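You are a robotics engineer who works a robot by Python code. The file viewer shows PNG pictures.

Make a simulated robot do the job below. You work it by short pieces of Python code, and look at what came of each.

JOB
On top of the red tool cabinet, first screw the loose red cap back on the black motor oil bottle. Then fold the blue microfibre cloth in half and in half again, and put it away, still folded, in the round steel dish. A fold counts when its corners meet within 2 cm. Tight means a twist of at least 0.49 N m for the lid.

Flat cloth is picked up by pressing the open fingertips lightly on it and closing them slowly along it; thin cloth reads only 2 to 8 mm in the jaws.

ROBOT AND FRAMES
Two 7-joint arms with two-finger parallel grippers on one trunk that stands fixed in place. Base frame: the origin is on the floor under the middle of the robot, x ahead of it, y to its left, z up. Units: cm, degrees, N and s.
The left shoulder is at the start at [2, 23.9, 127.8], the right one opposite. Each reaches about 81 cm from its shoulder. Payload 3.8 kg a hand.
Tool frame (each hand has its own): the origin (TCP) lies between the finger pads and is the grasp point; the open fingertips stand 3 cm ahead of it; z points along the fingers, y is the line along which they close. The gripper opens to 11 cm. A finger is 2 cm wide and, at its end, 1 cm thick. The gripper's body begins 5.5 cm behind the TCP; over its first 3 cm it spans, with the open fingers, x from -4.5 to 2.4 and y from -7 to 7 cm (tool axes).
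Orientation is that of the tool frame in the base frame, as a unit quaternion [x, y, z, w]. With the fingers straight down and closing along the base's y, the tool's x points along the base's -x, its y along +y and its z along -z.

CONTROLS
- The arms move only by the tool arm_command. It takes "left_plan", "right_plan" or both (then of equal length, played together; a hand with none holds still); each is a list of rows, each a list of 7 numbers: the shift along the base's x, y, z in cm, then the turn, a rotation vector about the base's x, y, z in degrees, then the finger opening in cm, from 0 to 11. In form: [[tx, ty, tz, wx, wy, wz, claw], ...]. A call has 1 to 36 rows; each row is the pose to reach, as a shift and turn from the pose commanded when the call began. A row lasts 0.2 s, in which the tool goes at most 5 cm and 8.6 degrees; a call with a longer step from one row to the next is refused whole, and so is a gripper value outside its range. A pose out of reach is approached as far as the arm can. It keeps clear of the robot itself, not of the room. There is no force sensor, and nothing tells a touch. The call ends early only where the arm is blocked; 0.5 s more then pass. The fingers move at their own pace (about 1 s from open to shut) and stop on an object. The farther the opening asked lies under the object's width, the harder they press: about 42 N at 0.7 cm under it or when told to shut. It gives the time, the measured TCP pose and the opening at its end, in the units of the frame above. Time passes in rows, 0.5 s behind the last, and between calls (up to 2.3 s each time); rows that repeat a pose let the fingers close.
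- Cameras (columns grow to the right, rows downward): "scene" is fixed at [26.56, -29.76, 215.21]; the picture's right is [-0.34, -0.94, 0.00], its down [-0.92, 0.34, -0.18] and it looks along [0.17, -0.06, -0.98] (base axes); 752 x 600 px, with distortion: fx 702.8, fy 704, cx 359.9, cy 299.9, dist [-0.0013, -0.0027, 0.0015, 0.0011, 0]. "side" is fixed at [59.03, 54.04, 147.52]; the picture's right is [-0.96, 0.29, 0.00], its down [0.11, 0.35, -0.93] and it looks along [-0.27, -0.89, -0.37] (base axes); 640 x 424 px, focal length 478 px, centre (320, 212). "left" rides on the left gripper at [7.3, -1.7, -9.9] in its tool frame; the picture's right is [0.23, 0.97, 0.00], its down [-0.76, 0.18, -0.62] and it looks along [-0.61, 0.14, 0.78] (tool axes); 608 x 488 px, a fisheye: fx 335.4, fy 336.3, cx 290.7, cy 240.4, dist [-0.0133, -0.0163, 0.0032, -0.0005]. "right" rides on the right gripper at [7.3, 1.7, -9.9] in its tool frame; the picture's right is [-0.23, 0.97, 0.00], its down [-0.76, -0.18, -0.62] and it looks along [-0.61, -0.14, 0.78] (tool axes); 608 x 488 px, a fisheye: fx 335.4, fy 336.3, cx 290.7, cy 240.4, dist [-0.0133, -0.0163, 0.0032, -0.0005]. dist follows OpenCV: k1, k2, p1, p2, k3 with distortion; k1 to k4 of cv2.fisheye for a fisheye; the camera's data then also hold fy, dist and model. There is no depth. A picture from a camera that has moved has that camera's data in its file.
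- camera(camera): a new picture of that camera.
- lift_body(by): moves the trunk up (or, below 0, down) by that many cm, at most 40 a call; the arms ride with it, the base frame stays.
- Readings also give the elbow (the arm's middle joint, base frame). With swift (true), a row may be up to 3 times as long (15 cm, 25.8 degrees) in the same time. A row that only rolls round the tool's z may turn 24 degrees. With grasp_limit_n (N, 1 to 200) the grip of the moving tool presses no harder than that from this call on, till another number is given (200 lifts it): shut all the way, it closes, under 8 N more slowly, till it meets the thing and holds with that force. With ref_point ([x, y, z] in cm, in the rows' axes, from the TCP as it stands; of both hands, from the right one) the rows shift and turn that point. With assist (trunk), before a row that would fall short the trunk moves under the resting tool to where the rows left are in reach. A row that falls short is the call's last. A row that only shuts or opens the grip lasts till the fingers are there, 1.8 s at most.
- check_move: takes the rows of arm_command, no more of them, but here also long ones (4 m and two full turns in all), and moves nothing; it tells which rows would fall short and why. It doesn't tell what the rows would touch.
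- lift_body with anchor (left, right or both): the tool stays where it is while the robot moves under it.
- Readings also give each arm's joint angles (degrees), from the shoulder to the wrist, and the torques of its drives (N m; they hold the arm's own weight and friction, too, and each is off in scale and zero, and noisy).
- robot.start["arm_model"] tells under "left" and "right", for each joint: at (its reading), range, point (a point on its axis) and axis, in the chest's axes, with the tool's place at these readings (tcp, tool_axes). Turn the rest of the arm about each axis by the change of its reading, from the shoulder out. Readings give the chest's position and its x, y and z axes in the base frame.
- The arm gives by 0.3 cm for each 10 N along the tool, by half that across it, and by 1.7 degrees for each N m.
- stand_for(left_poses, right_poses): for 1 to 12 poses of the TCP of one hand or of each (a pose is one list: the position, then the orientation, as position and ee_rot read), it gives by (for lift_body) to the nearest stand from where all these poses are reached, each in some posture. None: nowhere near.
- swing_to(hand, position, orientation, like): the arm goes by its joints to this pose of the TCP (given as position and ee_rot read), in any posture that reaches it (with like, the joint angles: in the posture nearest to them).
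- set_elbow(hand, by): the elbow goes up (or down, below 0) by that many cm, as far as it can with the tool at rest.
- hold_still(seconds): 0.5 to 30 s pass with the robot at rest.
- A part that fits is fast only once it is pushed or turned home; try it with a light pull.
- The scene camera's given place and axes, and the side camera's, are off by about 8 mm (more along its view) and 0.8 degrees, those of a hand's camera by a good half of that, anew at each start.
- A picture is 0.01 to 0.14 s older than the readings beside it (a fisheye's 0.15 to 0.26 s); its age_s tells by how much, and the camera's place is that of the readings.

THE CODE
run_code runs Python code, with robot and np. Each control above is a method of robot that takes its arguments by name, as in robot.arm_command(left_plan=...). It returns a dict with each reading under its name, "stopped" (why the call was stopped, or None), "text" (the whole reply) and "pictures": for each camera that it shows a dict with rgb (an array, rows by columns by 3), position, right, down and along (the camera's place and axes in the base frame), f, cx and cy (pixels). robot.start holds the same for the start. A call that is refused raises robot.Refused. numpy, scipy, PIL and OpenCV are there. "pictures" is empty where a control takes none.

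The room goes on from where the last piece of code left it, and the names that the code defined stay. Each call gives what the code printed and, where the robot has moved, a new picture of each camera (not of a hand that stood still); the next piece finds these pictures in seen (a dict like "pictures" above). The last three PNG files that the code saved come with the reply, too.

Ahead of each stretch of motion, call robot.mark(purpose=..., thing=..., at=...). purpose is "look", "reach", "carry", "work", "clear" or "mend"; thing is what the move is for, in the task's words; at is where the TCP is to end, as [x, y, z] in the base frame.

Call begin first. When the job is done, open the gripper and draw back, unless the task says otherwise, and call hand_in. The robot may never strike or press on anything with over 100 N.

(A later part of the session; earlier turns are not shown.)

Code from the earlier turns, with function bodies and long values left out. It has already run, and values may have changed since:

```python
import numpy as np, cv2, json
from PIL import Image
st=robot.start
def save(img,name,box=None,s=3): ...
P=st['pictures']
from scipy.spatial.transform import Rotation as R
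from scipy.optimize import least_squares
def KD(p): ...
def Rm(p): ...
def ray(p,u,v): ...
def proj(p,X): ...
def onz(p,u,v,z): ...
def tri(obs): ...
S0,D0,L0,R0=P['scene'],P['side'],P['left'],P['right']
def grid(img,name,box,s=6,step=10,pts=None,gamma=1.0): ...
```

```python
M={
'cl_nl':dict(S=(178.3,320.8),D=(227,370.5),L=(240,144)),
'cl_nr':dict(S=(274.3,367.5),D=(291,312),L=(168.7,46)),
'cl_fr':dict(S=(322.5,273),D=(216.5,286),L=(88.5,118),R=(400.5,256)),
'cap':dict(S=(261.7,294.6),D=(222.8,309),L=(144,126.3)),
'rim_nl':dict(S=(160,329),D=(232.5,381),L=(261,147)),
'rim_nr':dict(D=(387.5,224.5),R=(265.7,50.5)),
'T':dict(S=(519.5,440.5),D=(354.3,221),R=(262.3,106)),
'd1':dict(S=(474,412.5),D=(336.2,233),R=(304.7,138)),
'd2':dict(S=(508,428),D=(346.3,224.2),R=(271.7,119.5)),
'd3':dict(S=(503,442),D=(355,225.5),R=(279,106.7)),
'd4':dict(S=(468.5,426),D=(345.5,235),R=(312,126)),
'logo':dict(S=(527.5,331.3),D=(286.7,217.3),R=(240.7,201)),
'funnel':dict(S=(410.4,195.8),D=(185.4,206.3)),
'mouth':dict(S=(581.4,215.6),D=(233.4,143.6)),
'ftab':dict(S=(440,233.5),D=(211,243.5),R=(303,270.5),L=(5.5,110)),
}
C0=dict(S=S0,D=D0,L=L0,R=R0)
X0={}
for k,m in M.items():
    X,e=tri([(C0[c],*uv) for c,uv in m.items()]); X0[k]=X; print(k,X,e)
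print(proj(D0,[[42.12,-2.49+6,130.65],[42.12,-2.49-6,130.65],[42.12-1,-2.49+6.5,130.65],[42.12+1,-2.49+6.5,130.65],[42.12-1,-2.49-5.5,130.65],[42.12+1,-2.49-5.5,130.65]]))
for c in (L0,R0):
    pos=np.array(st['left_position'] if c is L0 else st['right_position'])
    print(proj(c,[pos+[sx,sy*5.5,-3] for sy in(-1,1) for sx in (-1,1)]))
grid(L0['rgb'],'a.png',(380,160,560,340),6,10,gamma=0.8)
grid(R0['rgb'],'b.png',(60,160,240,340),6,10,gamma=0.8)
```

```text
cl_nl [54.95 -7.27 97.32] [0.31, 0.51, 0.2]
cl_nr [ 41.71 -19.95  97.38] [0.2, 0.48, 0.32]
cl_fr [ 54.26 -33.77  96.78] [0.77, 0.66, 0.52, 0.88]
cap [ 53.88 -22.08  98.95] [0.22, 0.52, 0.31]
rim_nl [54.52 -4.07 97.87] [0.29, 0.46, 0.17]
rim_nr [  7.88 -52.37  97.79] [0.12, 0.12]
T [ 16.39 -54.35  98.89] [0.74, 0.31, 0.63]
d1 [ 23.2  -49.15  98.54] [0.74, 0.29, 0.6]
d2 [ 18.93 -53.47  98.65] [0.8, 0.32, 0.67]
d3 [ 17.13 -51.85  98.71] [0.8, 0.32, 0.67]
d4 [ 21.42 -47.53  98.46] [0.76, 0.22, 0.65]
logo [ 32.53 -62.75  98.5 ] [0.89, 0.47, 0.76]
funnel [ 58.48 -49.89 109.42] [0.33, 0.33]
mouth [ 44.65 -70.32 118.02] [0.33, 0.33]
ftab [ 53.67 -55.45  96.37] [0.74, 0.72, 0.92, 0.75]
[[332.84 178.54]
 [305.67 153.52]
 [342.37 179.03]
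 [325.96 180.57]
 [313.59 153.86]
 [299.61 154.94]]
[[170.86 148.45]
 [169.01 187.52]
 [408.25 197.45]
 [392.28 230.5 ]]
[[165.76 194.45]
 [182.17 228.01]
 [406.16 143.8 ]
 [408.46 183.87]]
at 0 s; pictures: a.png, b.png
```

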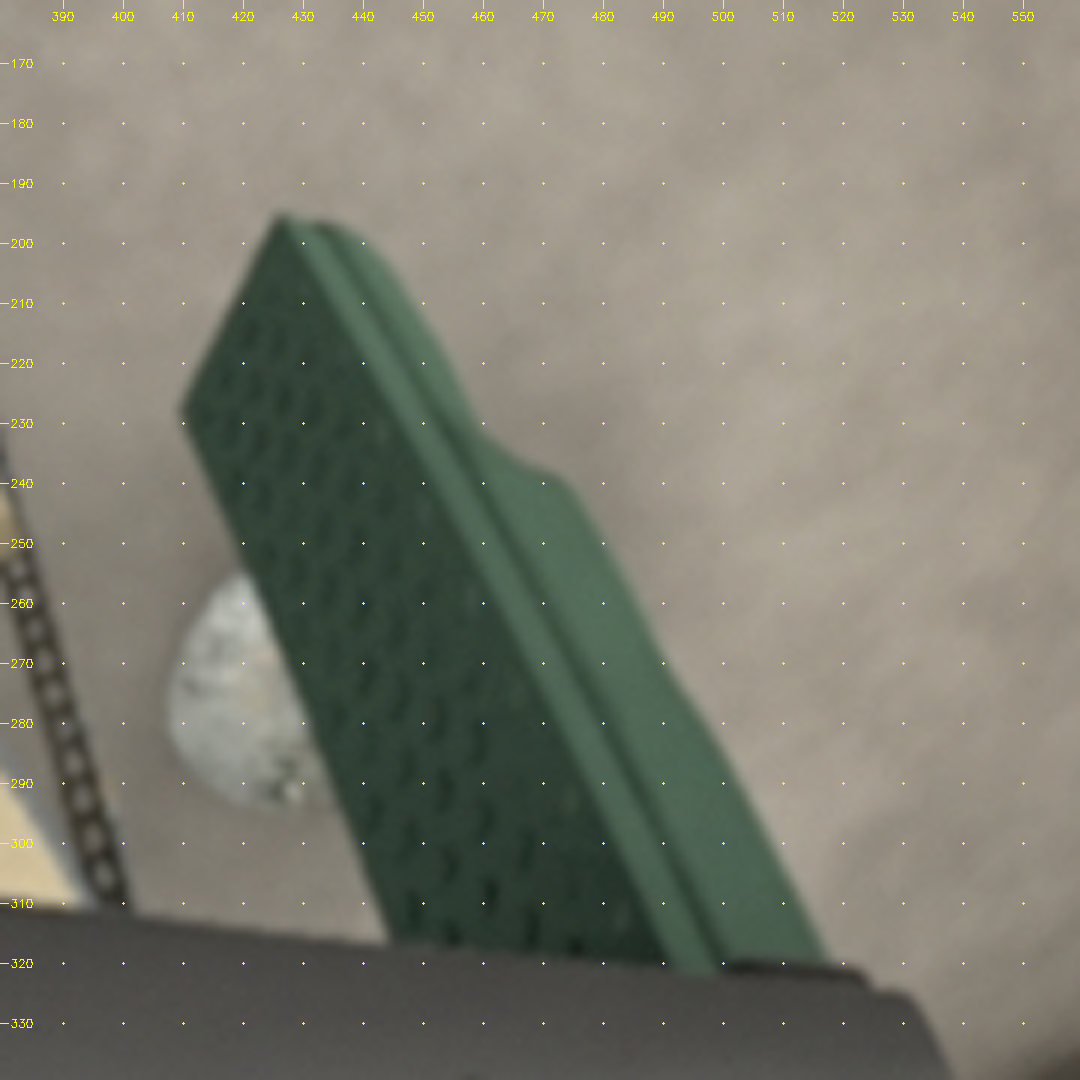

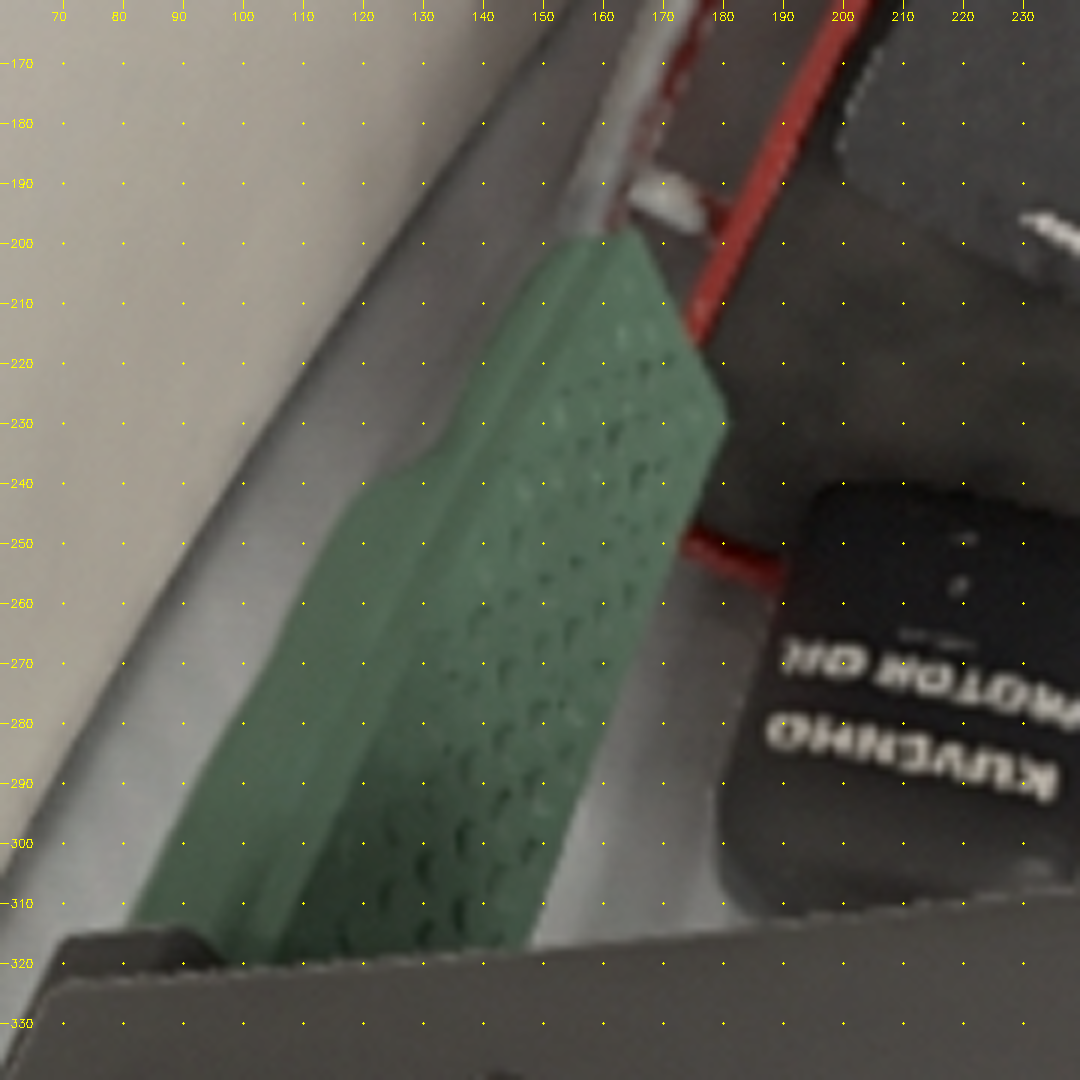

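```python
grid(L0['rgb'],'a.png',(130,120,210,220),9,10,gamma=0.8)
grid(R0['rgb'],'b.png',(385,130,465,230),9,10,gamma=0.8)
grid(S0['rgb'],'c.png',(0,0,290,400),3,20,gamma=0.8)
for pos in ([44.65,-70.3,120],[43.5,-69,120],[42.5,-68,120],[42,-42,120],[53.9,-22,100],[65,-20.8,100],[63,-20.8,100]):
    try:
        r=robot.stand_for(right_poses=[pos+[0,1,0,0]]); print(pos,r['text'])
    except Exception as e: print(pos,e)
```

```text
[44.65, -70.3, 120] by: None
[43.5, -69, 120] by: None
[42.5, -68, 120] by: None
[42, -42, 120] by: 0.0
[53.9, -22, 100] by: -10.0
[65, -20.8, 100] by: None
[63, -20.8, 100] by: None
at 0 s; pictures: scene, side, a.png, b.png, c.png
```

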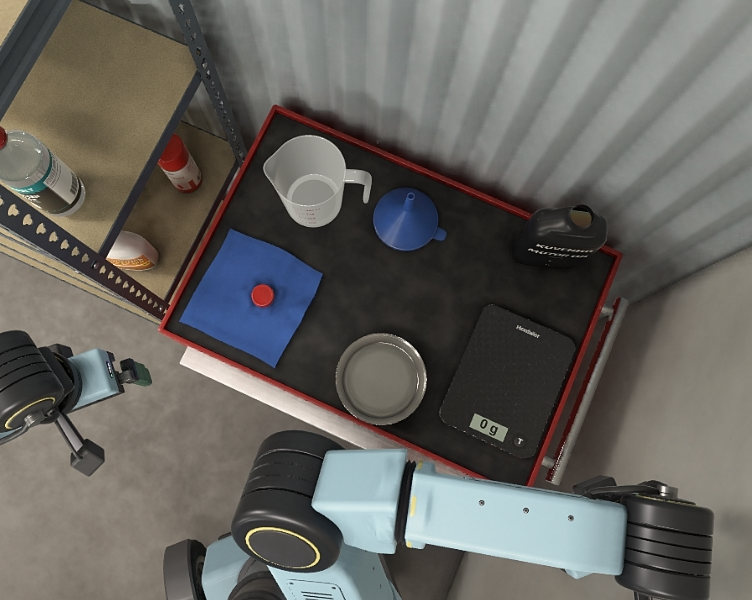

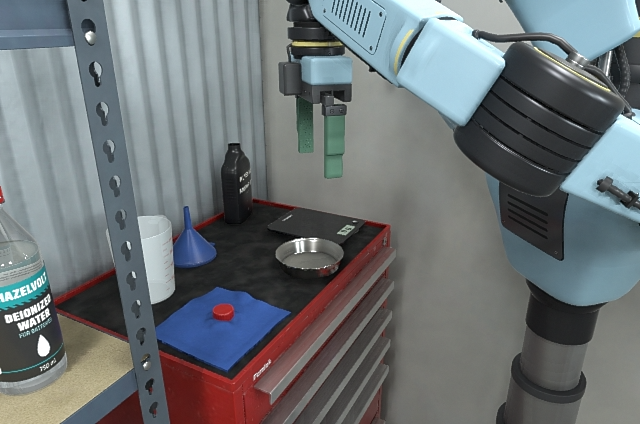

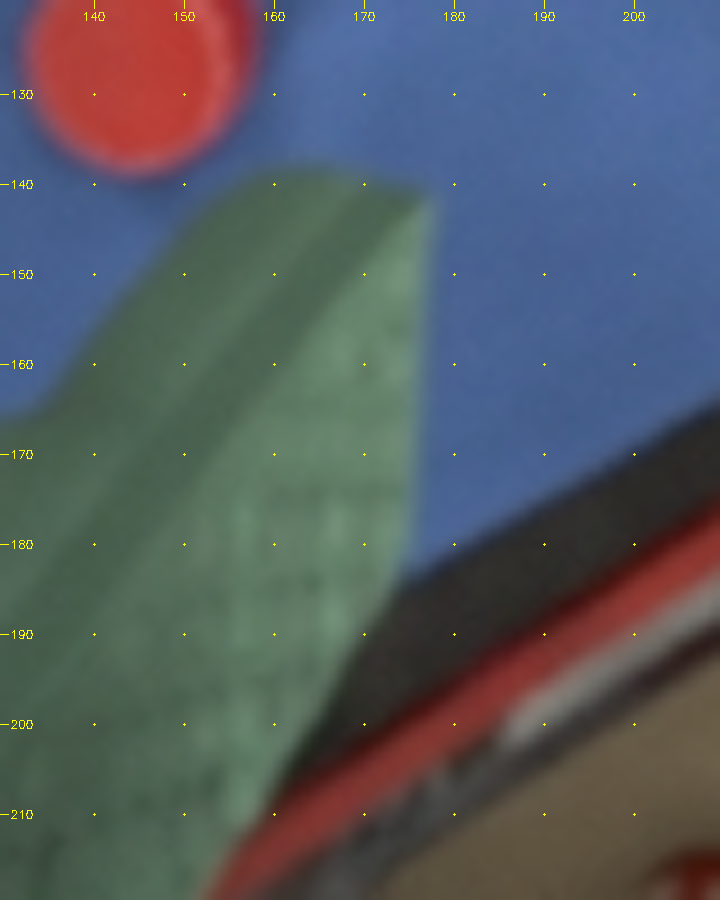

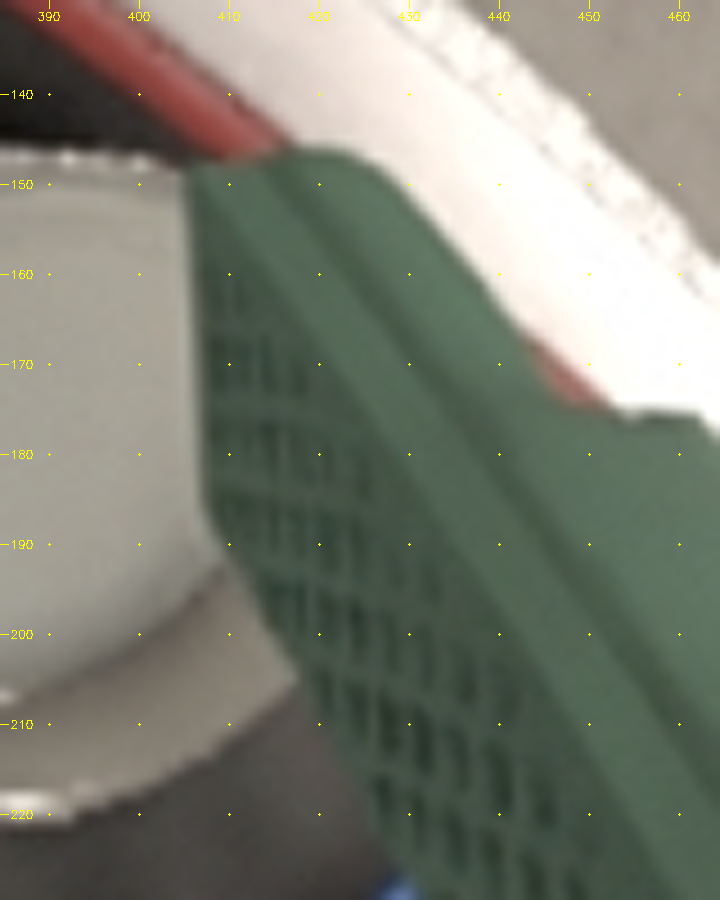

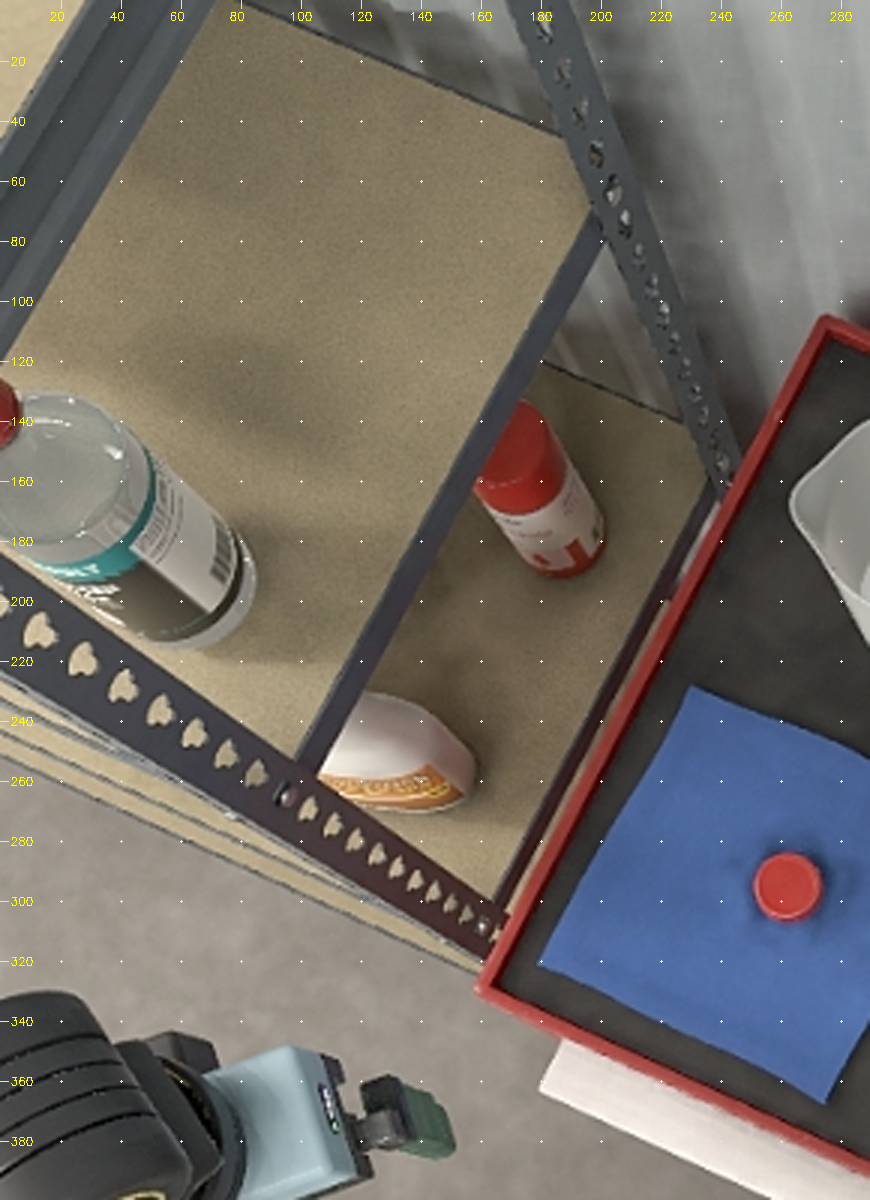

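```python
def corr(p,x):
    q=dict(p); M_=Rm(p)
    q['position']=np.array(p['position'],float)+M_.T@x[:3]
    N=R.from_rotvec(np.radians(x[3:6])).as_matrix()@M_
    q['right'],q['down'],q['along']=N
    return q
# pictures registry: name -> (picture, camera kind)
PIC={'S':(S0,'scene'),'D':(D0,'side'),'L':(L0,'left'),'R':(R0,'right')}
lp=np.array(st['left_position']); rp=np.array(st['right_position'])
FIX=[('L',lp+[-1,-5.51,-3],(178,141)),('L',lp+[1,-5.51,-3],(175.2,181)),('L',lp+[-1,5.51,-3],(426,194.7)),('L',lp+[1,5.51,-3],(409.3,228)),
     ('R',rp+[-1,-5.5,-3],(164.3,196.5)),('R',rp+[1,-5.5,-3],(181.3,229.7)),('R',rp+[-1,5.5,-3],(405,148.3)),('R',rp+[1,5.5,-3],(407,186.5)),
     ('D',lp+[0,6.2,-3],(333,177.5)),('D',lp+[0,-5.7,-3],(305.7,152.3))]
kinds=['scene','side','left','right']
def bundle(M,FIX,sig=0.7,verbose=True):
    names=list(M); x0=np.concatenate([np.zeros(24)]+[tri([(PIC[c][0],*uv) for c,uv in M[k].items()])[0] for k in names])
    pri=np.array([.45,.45,.7,.5,.5,.5]*2+[.3,.3,.35,.3,.3,.3]*2)
    def res(x):
        cams={n:corr(p,x[6*kinds.index(k):6*kinds.index(k)+6]) for n,(p,k) in PIC.items()}
        r=[x[:24]/pri]
        for i,k in enumerate(names):
            for c,uv in M[k].items(): r.append((proj(cams[c],x[24+3*i:27+3*i])[0]-uv)/sig)
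        for c,X,uv in FIX: r.append((proj(cams[c],X)[0]-uv)/1.0)
        return np.concatenate(r)
    s=least_squares(res,x0,loss='soft_l1',f_scale=2)
    x=s.x; cov=np.linalg.inv(s.jac.T@s.jac); sd=np.sqrt(np.diag(cov))
    CX={k:x[6*i:6*i+6] for i,k in enumerate(kinds)}
    cams={n:corr(p,CX[k]) for n,(p,k) in PIC.items()}
    XX={k:x[24+3*i:27+3*i] for i,k in enumerate(names)}
    if verbose:
        for k in kinds: print(k,CX[k])
        for i,k in enumerate(names): print(k,XX[k],'sd',sd[24+3*i:27+3*i],{c:round(float(np.linalg.norm(proj(cams[c],XX[k])[0]-uv)),1) for c,uv in M[k].items()})
        print([np.round(proj(cams[c],X)[0]-uv,1) for c,X,uv in FIX])
    return CX,cams,XX
CX,C,XX=bundle(M,FIX)
S,D=C['S'],C['D']
print('shelf bolt',tri([(S,95,264),(D,146.5,364.5)]))
zt=96.8
for n,uv,z in [('fl',(229.8,227.7),zt+.3),('rim_fl',(275.5,107),zt+1),('rim_fr',(619,254.5),zt+1),('dish',(381,378.5),zt+3.5),('dishL',(335,378.5),zt+3.5),('dishR',(427,378.5),zt+3.5),('jugbase',(313,200),zt),('funnelbase',(405,218.5),zt)]:
    print(n,onz(S,*uv,z))
print('dish rim',tri([(S,381,378.5),(D,309.3,253)]))
```

```text
scene [ 0.08 -0.29 -0.36 -0.24 -0.42 -0.29]
side [ 0.07 -0.35 -0.25  0.58  0.05 -0.14]
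left [-0.41  0.17  0.73 -0.28  0.64  0.32]
right [-0.02 -0.16 -0.05  0.15 -0.29  0.07]
cl_nl [55.56 -8.16 96.21] sd [0.21 0.18 0.29] {'S': 0.4, 'D': 0.2, 'L': 0.2}
cl_nr [ 42.12 -20.93  96.22] sd [0.18 0.18 0.3 ] {'S': 0.3, 'D': 0.3, 'L': 0.2}
cl_fr [ 54.63 -34.21  96.45] sd [0.22 0.21 0.32] {'S': 0.2, 'D': 0.3, 'L': 0.0, 'R': 0.5}
cap [ 54.44 -23.13  97.89] sd [0.2  0.19 0.29] {'S': 0.2, 'D': 0.2, 'L': 0.2}
rim_nl [55.12 -4.92 96.77] sd [0.21 0.19 0.28] {'S': 0.2, 'D': 0.3, 'L': 0.4}
rim_nr [  7.93 -52.24  96.77] sd [0.18 0.2  0.44] {'D': 0.3, 'R': 0.2}
T [ 16.48 -54.89  97.76] sd [0.17 0.2  0.42] {'S': 0.3, 'D': 0.1, 'R': 0.3}
d1 [ 23.38 -49.58  97.64] sd [0.17 0.19 0.37] {'S': 0.4, 'D': 0.3, 'R': 0.4}
d2 [ 19.05 -53.98  97.6 ] sd [0.17 0.2  0.4 ] {'S': 0.2, 'D': 0.0, 'R': 0.2}
d3 [ 17.23 -52.33  97.65] sd [0.17 0.19 0.4 ] {'S': 0.3, 'D': 0.1, 'R': 0.2}
d4 [ 21.6  -47.94  97.54] sd [0.17 0.18 0.37] {'S': 0.2, 'D': 0.6, 'R': 0.2}
logo [ 32.8  -63.4   97.51] sd [0.21 0.24 0.41] {'S': 0.5, 'D': 0.4, 'R': 0.4}
funnel [ 58.91 -51.31 108.29] sd [0.23 0.23 0.33] {'S': 0.2, 'D': 0.2}
mouth [ 44.78 -72.05 116.8 ] sd [0.23 0.28 0.4 ] {'S': 0.2, 'D': 0.3}
ftab [ 54.1  -56.08  95.94] sd [0.25 0.24 0.38] {'S': 0.9, 'D': 0.8, 'R': 0.0, 'L': 0.6}
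[array([ 0.3, -0.7]), array([0.5, 0.8]), array([-0.2, -0.4]), array([-0.8,  0.8]), array([0.4, 0.4]), array([-0.2,  0.5]), array([-0.2, -1.3]), array([-0.1,  0.3]), array([ 0.1, -0.3]), array([ 0.3, -0.4])]
shelf bolt (array([ 66.28,  -0.3 , 106.3 ]), [0.19, 0.19])
fl [ 67.84 -21.76  97.1 ]
rim_fl [ 86.16 -36.69  97.8 ]
rim_fr [ 39.53 -83.39  97.8 ]
dish [ 33.81 -37.02 100.3 ]
dishL [ 36.45 -29.97 100.3 ]
dishR [ 31.18 -44.07 100.3 ]
jugbase [ 67.62 -37.15  96.8 ]
funnelbase [ 58.76 -51.18  96.8 ]
dish rim (array([ 33.87, -37.06,  99.62]), [0.01, 0.01])
at 0 s; pictures: none, as the robot has not moved
```

```python
ZT=95.8
def topview(p,z,xr=(0,95),yr=(-90,10),s=11,gamma=0.7,name=None,marks=None,step=10):
    # image: up = +x, left = +y
    xs=np.arange(xr[1],xr[0],-1/s); ys=np.arange(yr[1],yr[0],-1/s)
    Y,X=np.meshgrid(ys,xs); pts=np.stack([X.ravel(),Y.ravel(),np.full(X.size,z)],1)
    uv=proj(p,pts).reshape(*X.shape,2).astype(np.float32)
    im=cv2.remap(np.ascontiguousarray(p['rgb']),uv[...,0],uv[...,1],cv2.INTER_CUBIC)
    im=(255*(im/255.)**gamma).astype(np.uint8)
    f=lambda x,y:(int(round((yr[1]-y)*s)),int(round((xr[1]-x)*s)))
    for x in np.arange(np.ceil(xr[0]/step)*step,xr[1],step):
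        cv2.putText(im,'%g'%x,(2,f(x,0)[1]+4),0,0.4,(255,255,0),1)
        for y in np.arange(np.ceil(yr[0]/step)*step,yr[1],step): cv2.circle(im,f(x,y),1,(255,255,0),-1)
    for y in np.arange(np.ceil(yr[0]/step)*step,yr[1],step): cv2.putText(im,'%g'%y,(f(0,y)[0]-12,12),0,0.4,(255,255,0),1)
    if marks is not None:
        for m in marks: cv2.circle(im,f(m[0],m[1]),3,(0,255,0),-1)
    if name: Image.fromarray(im).save(name)
    return im
topview(S,ZT,name='a.png',marks=[XX['mouth']])
Rr=C['R']
for n,p,uv in [('S fl',S,(514,260)),('S f',S,(540,265.5)),('S fr',S,(570,268)),('S l',S,(511.5,245)),('R a',Rr,(197,240.5)),('R b',Rr,(220,241)),('R c',Rr,(243,247)),('D a',D,(225.5,222.5)),('D b',D,(240,223)),('D c',D,(250.5,214))]:
    print(n,onz(p,*uv,ZT))
print('K',tri([(S,538,245),(D,240.5,179),(Rr,233,289.5)]))
print('M',tri([(S,530,249.5),(D,240.5,190.5),(Rr,237,277.5)]))
print('O',tri([(S,590,250.7),(Rr,190.5,281.3)]))
print('L',tri([(S,585,255.7),(Rr,192,269)]))
print('dot',tri([(S,549.3,260.5),(Rr,219.3,256.8)]))
```

```text
S fl [ 45.28 -66.57  95.8 ]
S f [ 42.77 -70.46  95.8 ]
S fr [ 40.52 -75.22  95.8 ]
S l [ 47.94 -67.21  95.8 ]
R a [ 40.85 -76.15  95.8 ]
R b [ 42.11 -71.3   95.8 ]
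R c [ 44.75 -67.04  95.8 ]
D a [ 48.91 -68.75  95.8 ]
D b [ 45.16 -67.22  95.8 ]
D c [ 41.36 -72.82  95.8 ]
K (array([ 44.22, -67.34, 108.34]), [0.1, 0.04, 0.11])
M (array([ 44.45, -66.97, 105.2 ]), [0.17, 0.05, 0.15])
O (array([ 40.53, -74.49, 108.46]), [0.03, 0.03])
L (array([ 40.45, -74.83, 105.2 ]), [0.05, 0.05])
dot (array([ 42.37, -70.68, 100.62]), [0.04, 0.04])
at 0 s; pictures: a.png
```

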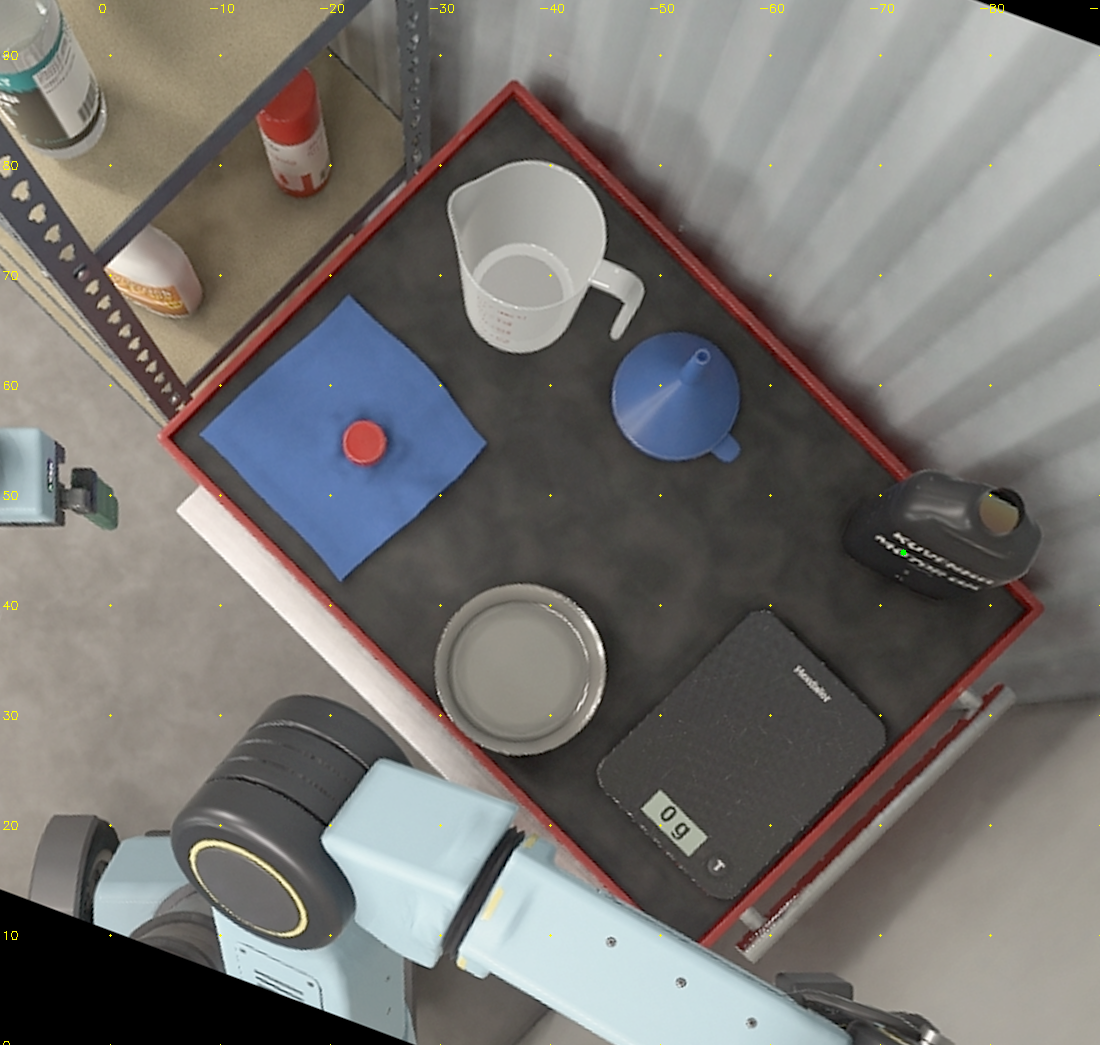

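```python
from scipy.interpolate import CubicSpline, PchipInterpolator
from scipy.spatial.transform import Slerp, RotationSpline
CMD={h:[np.array(st[h+'_position'],float),R.from_quat(st[h+'_ee_rot']),11.0] for h in('left','right')}
last=st
def ori(xhead,tilt=0,thead=None):
    """fingers down with tool x (camera side) at heading xhead; then fingertips tilted by tilt towards heading thead"""
    a=np.radians(xhead); x=np.array([np.cos(a),np.sin(a),0]); z=np.array([0,0,-1.]); y=np.cross(z,x)
    Rr_=R.from_matrix(np.stack([x,y,z],1))
    if tilt:
        b=np.radians(xhead if thead is None else thead); h=np.array([np.cos(b),np.sin(b),0])
        Rr_=R.from_rotvec(np.radians(tilt)*np.cross(z,h))*Rr_
    return Rr_
def ease(n,kind='both'):
    t=np.arange(1,n+1)/n
    if kind=='both': return t-np.sin(2*np.pi*t)/(2*np.pi)*0.75
    if kind=='lin': return t
def mkpath(hand,wps,n,kind='both',ts=None,start=None):
    """wps: list of (pos,Rot or None,grip or None) ; returns list of absolute (pos,Rot,grip)"""
    p0,r0,g0=start or CMD[hand]
    Ps=[np.array(p0)];Rs=[r0];Gs=[g0]
    for p,r,g in wps:
        Ps.append(np.array(p,float) if p is not None else Ps[-1]);Rs.append(r if r is not None else Rs[-1]);Gs.append(g if g is not None else Gs[-1])
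    if ts is None:
        d=[max(np.linalg.norm(Ps[i+1]-Ps[i])/5,np.degrees((Rs[i+1]*Rs[i].inv()).magnitude())/8.6,0.05) for i in range(len(wps))]
        ts=np.concatenate([[0],np.cumsum(d)])/np.sum(d)
    s=np.clip(ease(n,kind),0,1)
    Pi=PchipInterpolator(ts,np.array(Ps))(s); Ri=Slerp(ts,R.concatenate(Rs))(s); Gi=np.interp(s,ts,Gs)
    return [(Pi[i],Ri[i],float(Gi[i])) for i in range(n)]
def torows(hand,path):
    p0,r0,_=CMD[hand]; rows=[]; prev=np.zeros(3)
    for p,r,g in path:
        v=(r*r0.inv()).as_rotvec(); a=np.linalg.norm(v)
        if a>1e-6:
            c=[v/a*(a+2*np.pi*k) for k in(-1,0,1)]; v=min(c,key=lambda w:np.linalg.norm(w-prev))
        prev=v
        rows.append([round(float(x),3) for x in list(p-p0)+list(np.degrees(v))+[min(11,max(0,g))]])
    return rows
def steps(hand,path):
    q=[tuple(CMD[hand])]+list(path)
    return max(np.linalg.norm(b[0]-a[0]) for a,b in zip(q,q[1:])),max(np.degrees((b[1]*a[1].inv()).magnitude()) for a,b in zip(q,q[1:]))
def check(left=None,right=None,**kw):
    a={}
    for h,p in(('left',left),('right',right)):
        if p is not None: a[h+'_plan']=torows(h,p); print(h,'rows',len(p),'max step %.1f cm %.1f deg'%steps(h,p))
    r=robot.check_move(**a,**kw); print(r['text']); return r
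LOG=[]
def report(r,hands=('left','right')):
    for h in hands:
        e=(R.from_quat(r[h+'_ee_rot'])*CMD[h][1].inv()).as_rotvec(degrees=True)
        print(h,'pos',r[h+'_position'],'err',np.array(r[h+'_position'])-CMD[h][0],'roterr',e,'gap',r[h+'_finger_gap'],'\n   q',r[h+'_joint angles'],'tq',r[h+'_joint torques'],'elbow',r[h+'_elbow'])
    print('t',r['time'],'chest',r['chest position'],'stopped',r['stopped'])
def go(left=None,right=None,**kw):
    global last
    a={}
    for h,p in(('left',left),('right',right)):
        if p is not None: a[h+'_plan']=torows(h,p)
    r=robot.arm_command(**a,**kw); last=r; LOG.append(r)
    for h,p in(('left',left),('right',right)):
        if p is not None: CMD[h]=[np.array(p[-1][0]),p[-1][1],p[-1][2]]
    report(r,[h for h,p in(('left',left),('right',right)) if p is not None])
    if r['stopped'] or 'short' in r['text']: print(r['text'])
    return r
NECK=np.array([44.85,-72.0,116.8])
Rg=ori(-48,45)
zg=Rg.apply([0,0,1]); print(zg,Rg.as_quat())
# lowest corner of the pad in tool frame: (-1,0,3)
tcp_g=NECK+[0,0,-1.55]-Rg.apply([-1,0,3]); print(tcp_g)
pre=tcp_g-7*zg
pth=mkpath('right',[(pre,Rg,7)],22)
r=check(right=pth); print(r.keys())
r=check(right=pth+mkpath('right',[(tcp_g,Rg,7)],5,start=pth[-1]))
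```

```text
[ 0.47 -0.53 -0.71] [ 0.84 -0.38  0.35  0.16]
[ 43.9  -70.95 118.08]
right rows 22 max step 3.1 cm 10.7 deg
every row is in reach
dict_keys(['stopped', 'text', 'every row is in reach', 'pictures'])
right rows 27 max step 3.1 cm 10.7 deg
every row is in reach
at 0 s; pictures: scene, side
```

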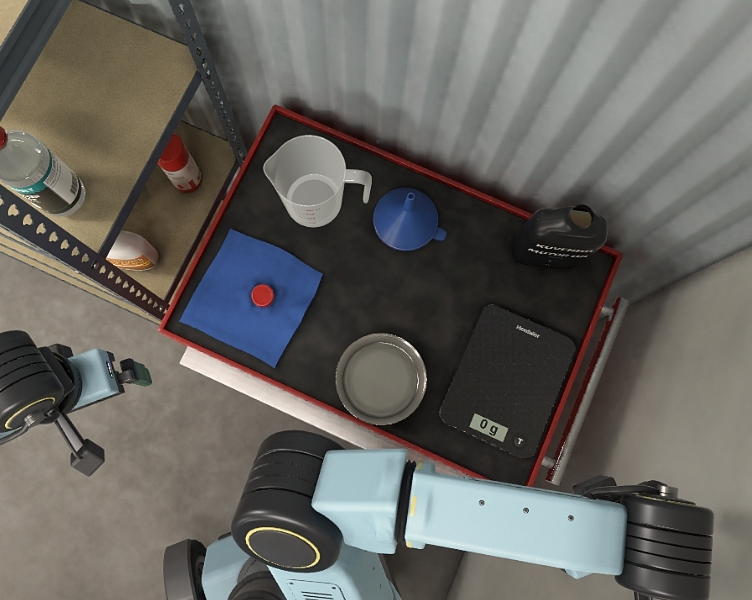

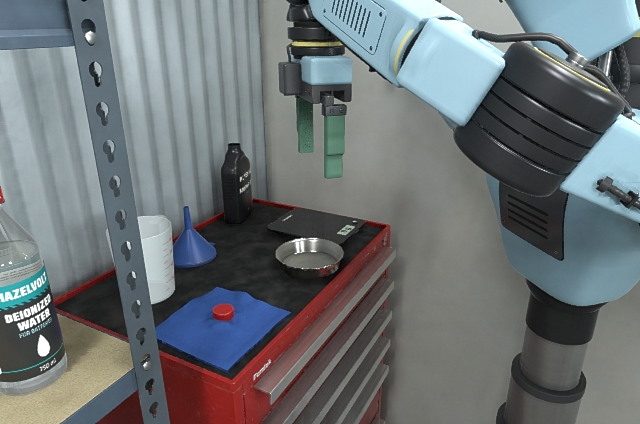

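```python
O=np.array([55.12,-4.92]); U=np.array([-0.706,-0.708]); V=np.array([0.708,-0.706])
uv=lambda X:np.array([(np.array(X)[:2]-O)@U,(np.array(X)[:2]-O)@V])
def vline(obs):
    A=[];b=[]
    for p,u,v in obs:
        o,d=ray(p,u,v); n=np.array([-d[1],d[0]]); n/=np.linalg.norm(n); A.append(n); b.append(n@o[:2])
    return np.linalg.lstsq(np.array(A),np.array(b),rcond=None)[0]
c=vline([(S,640,300),(S,745,258),(D,266,180),(D,262,60)]); print('corner',c,uv(c))
for q in [(252,20),(225,60),(130,185)]: X=onz(C['R'],*q,0); print('floor line R',X,uv(X))
X=onz(S,452,590,0); print('floor line S',X,uv(X))
print('neck',uv(NECK),'rim fr',uv(onz(S,619,254.5,96.8)),'rim fl',uv(onz(S,275.5,107,96.8)),'post',uv([66.28,-0.3]))
pth=mkpath('right',[(pre,Rg,7)],30)
for p,r,g in pth[::3]:
    print(p,uv(p),uv(p+r.apply([7.3,1.7,-9.9])),uv(p+r.apply([0,0,-19])))
print(steps('right',pth))
```

```text
corner [ 31.6 -98.3] [82.71 49.27]
floor line R [  1.34 -63.17   0.  ] [79.21  3.05]
floor line R [ 15.85 -79.17   0.  ] [80.29 24.62]
floor line R [  62.47 -150.86    0.  ] [ 98.14 108.24]
floor line S [-24.07 -40.74   0.  ] [ 81.27 -30.78]
neck [54.74 40.09] rim fr [66.81 44.76] rim fl [ 0.27 44.8 ] post [-11.15   4.64]
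[ 10.63 -49.5  139.67] [62.98 -0.03] [66.97 -6.35] [62.83 -0.08]
[ 11.72 -50.15 139.06] [62.66  1.2 ] [66.81 -4.93] [61.9   0.87]
[ 13.83 -51.4  137.89] [62.06  3.59] [66.46 -2.14] [60.19  2.59]
[ 17.32 -53.47 135.95] [61.06  7.51] [65.72  2.5 ] [57.63  5.09]
[ 22.   -56.25 133.35] [59.72 12.79] [64.4   8.78] [54.92  7.98]
[ 27.24 -59.35 130.44] [58.22 18.69] [62.45 15.69] [53.04 10.93]
[ 32.19 -62.29 127.69] [56.81 24.27] [60.24 21.98] [52.46 13.88]
[ 36.12 -64.62 125.51] [55.68 28.7 ] [58.3  26.72] [52.74 16.6 ]
[ 38.68 -66.14 124.09] [54.95 31.58] [56.99 29.67] [53.21 18.64]
[ 40.04 -66.95 123.33] [54.56 33.12] [56.28 31.2 ] [53.54 19.82]
(np.float64(2.264253522044319), np.float64(7.900126866155998))
at 0 s; pictures: none, as the robot has not moved
```

```python
robot.mark(purpose='reach',thing='black motor oil bottle',at=[round(float(x),1) for x in tcp_g])
pth=mkpath('right',[(pre,Rg,6.5)],29)
print(steps('right',pth))
r=go(right=pth)
print(r['pictures'].keys())
```

```text
(np.float64(2.347708655197626), np.float64(8.191307219029119))
right pos [40.73, -67.33, 123.03] err [ 0.14 -0.06  0.  ] roterr [-0.03 -0.15  0.13] gap 6.59 
   q [136.8, 8.9, 118.5, 97.2, 90.6, 28.0, -70.3] tq [11.23, -6.58, -4.79, -4.78, 0.3, -0.34, -0.08] elbow [24.87, -31.26, 149.85]
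t 6.2 chest [-0.07, -0.04, 127.69] stopped None
dict_keys([])
at 6 s; pictures: scene, right, side
```

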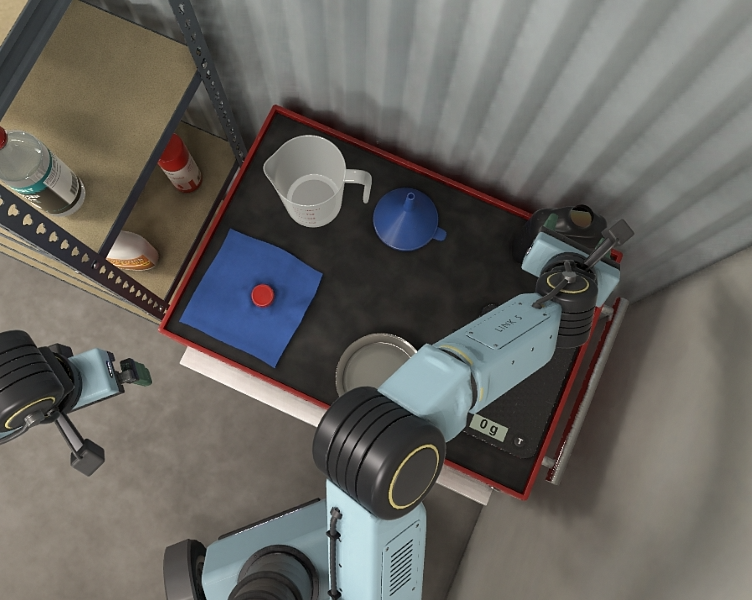

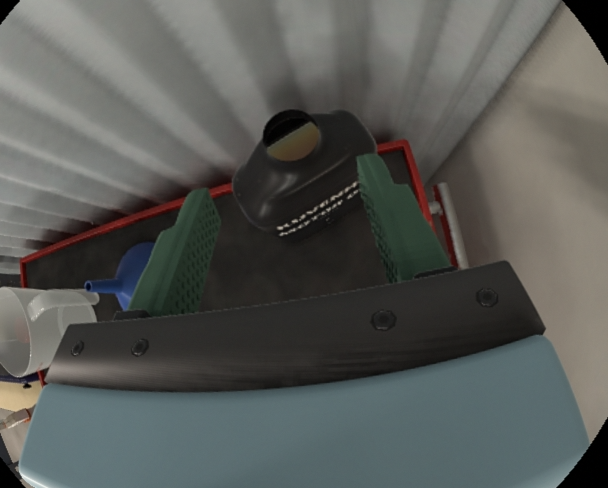

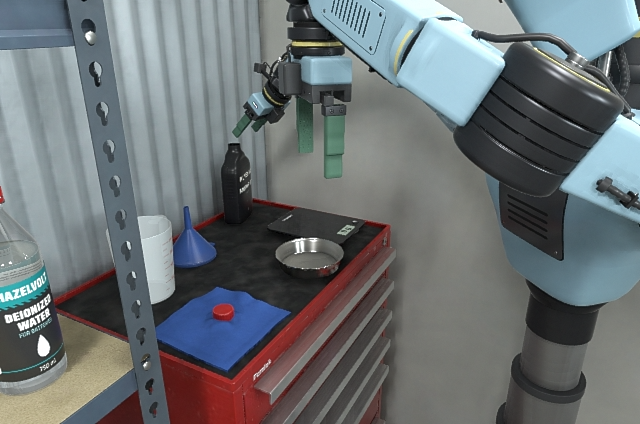

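```python
R1=seen['right']; S1=seen['scene']; D1=seen['side']
def rel(p,r,h):
    Rt=R.from_quat(r[h+'_ee_rot']); return Rt.inv().apply(np.array(p['position'])-r[h+'_position']),Rt.inv().apply(Rm(p))
print(rel(R0,st,'right')); print(rel(R1,last,'right')); print(rel(L0,st,'left'))
print(last['right_ee_rot'],R1['position'])
grid(R1['rgb'],'a.png',(220,90,420,250),6,10,gamma=0.55,pts=proj(corr(R1,CX['right']),[XX['mouth']]))
grid(D1['rgb'],'b.png',(205,95,295,185),12,10,gamma=0.7)
grid(R1['rgb'],'c.png',(0,170,240,400),5,10,gamma=0.7)
```

```text
(array([ 7.01,  1.87, -9.87]), array([[-0.23,  0.97, -0.  ],
       [-0.76, -0.18, -0.62],
       [-0.61, -0.14,  0.78]]))
(array([ 7.33,  1.64, -9.89]), array([[-0.23,  0.97,  0.  ],
       [-0.76, -0.18, -0.62],
       [-0.61, -0.14,  0.78]]))
(array([ 7.33, -1.66, -9.99]), array([[ 0.23,  0.97, -0.  ],
       [-0.76,  0.18, -0.62],
       [-0.61,  0.14,  0.78]]))
[0.844, -0.375, 0.351, 0.155] [ 38.27 -67.08 135.2 ]
at 6 s; pictures: a.png, b.png, c.png
```

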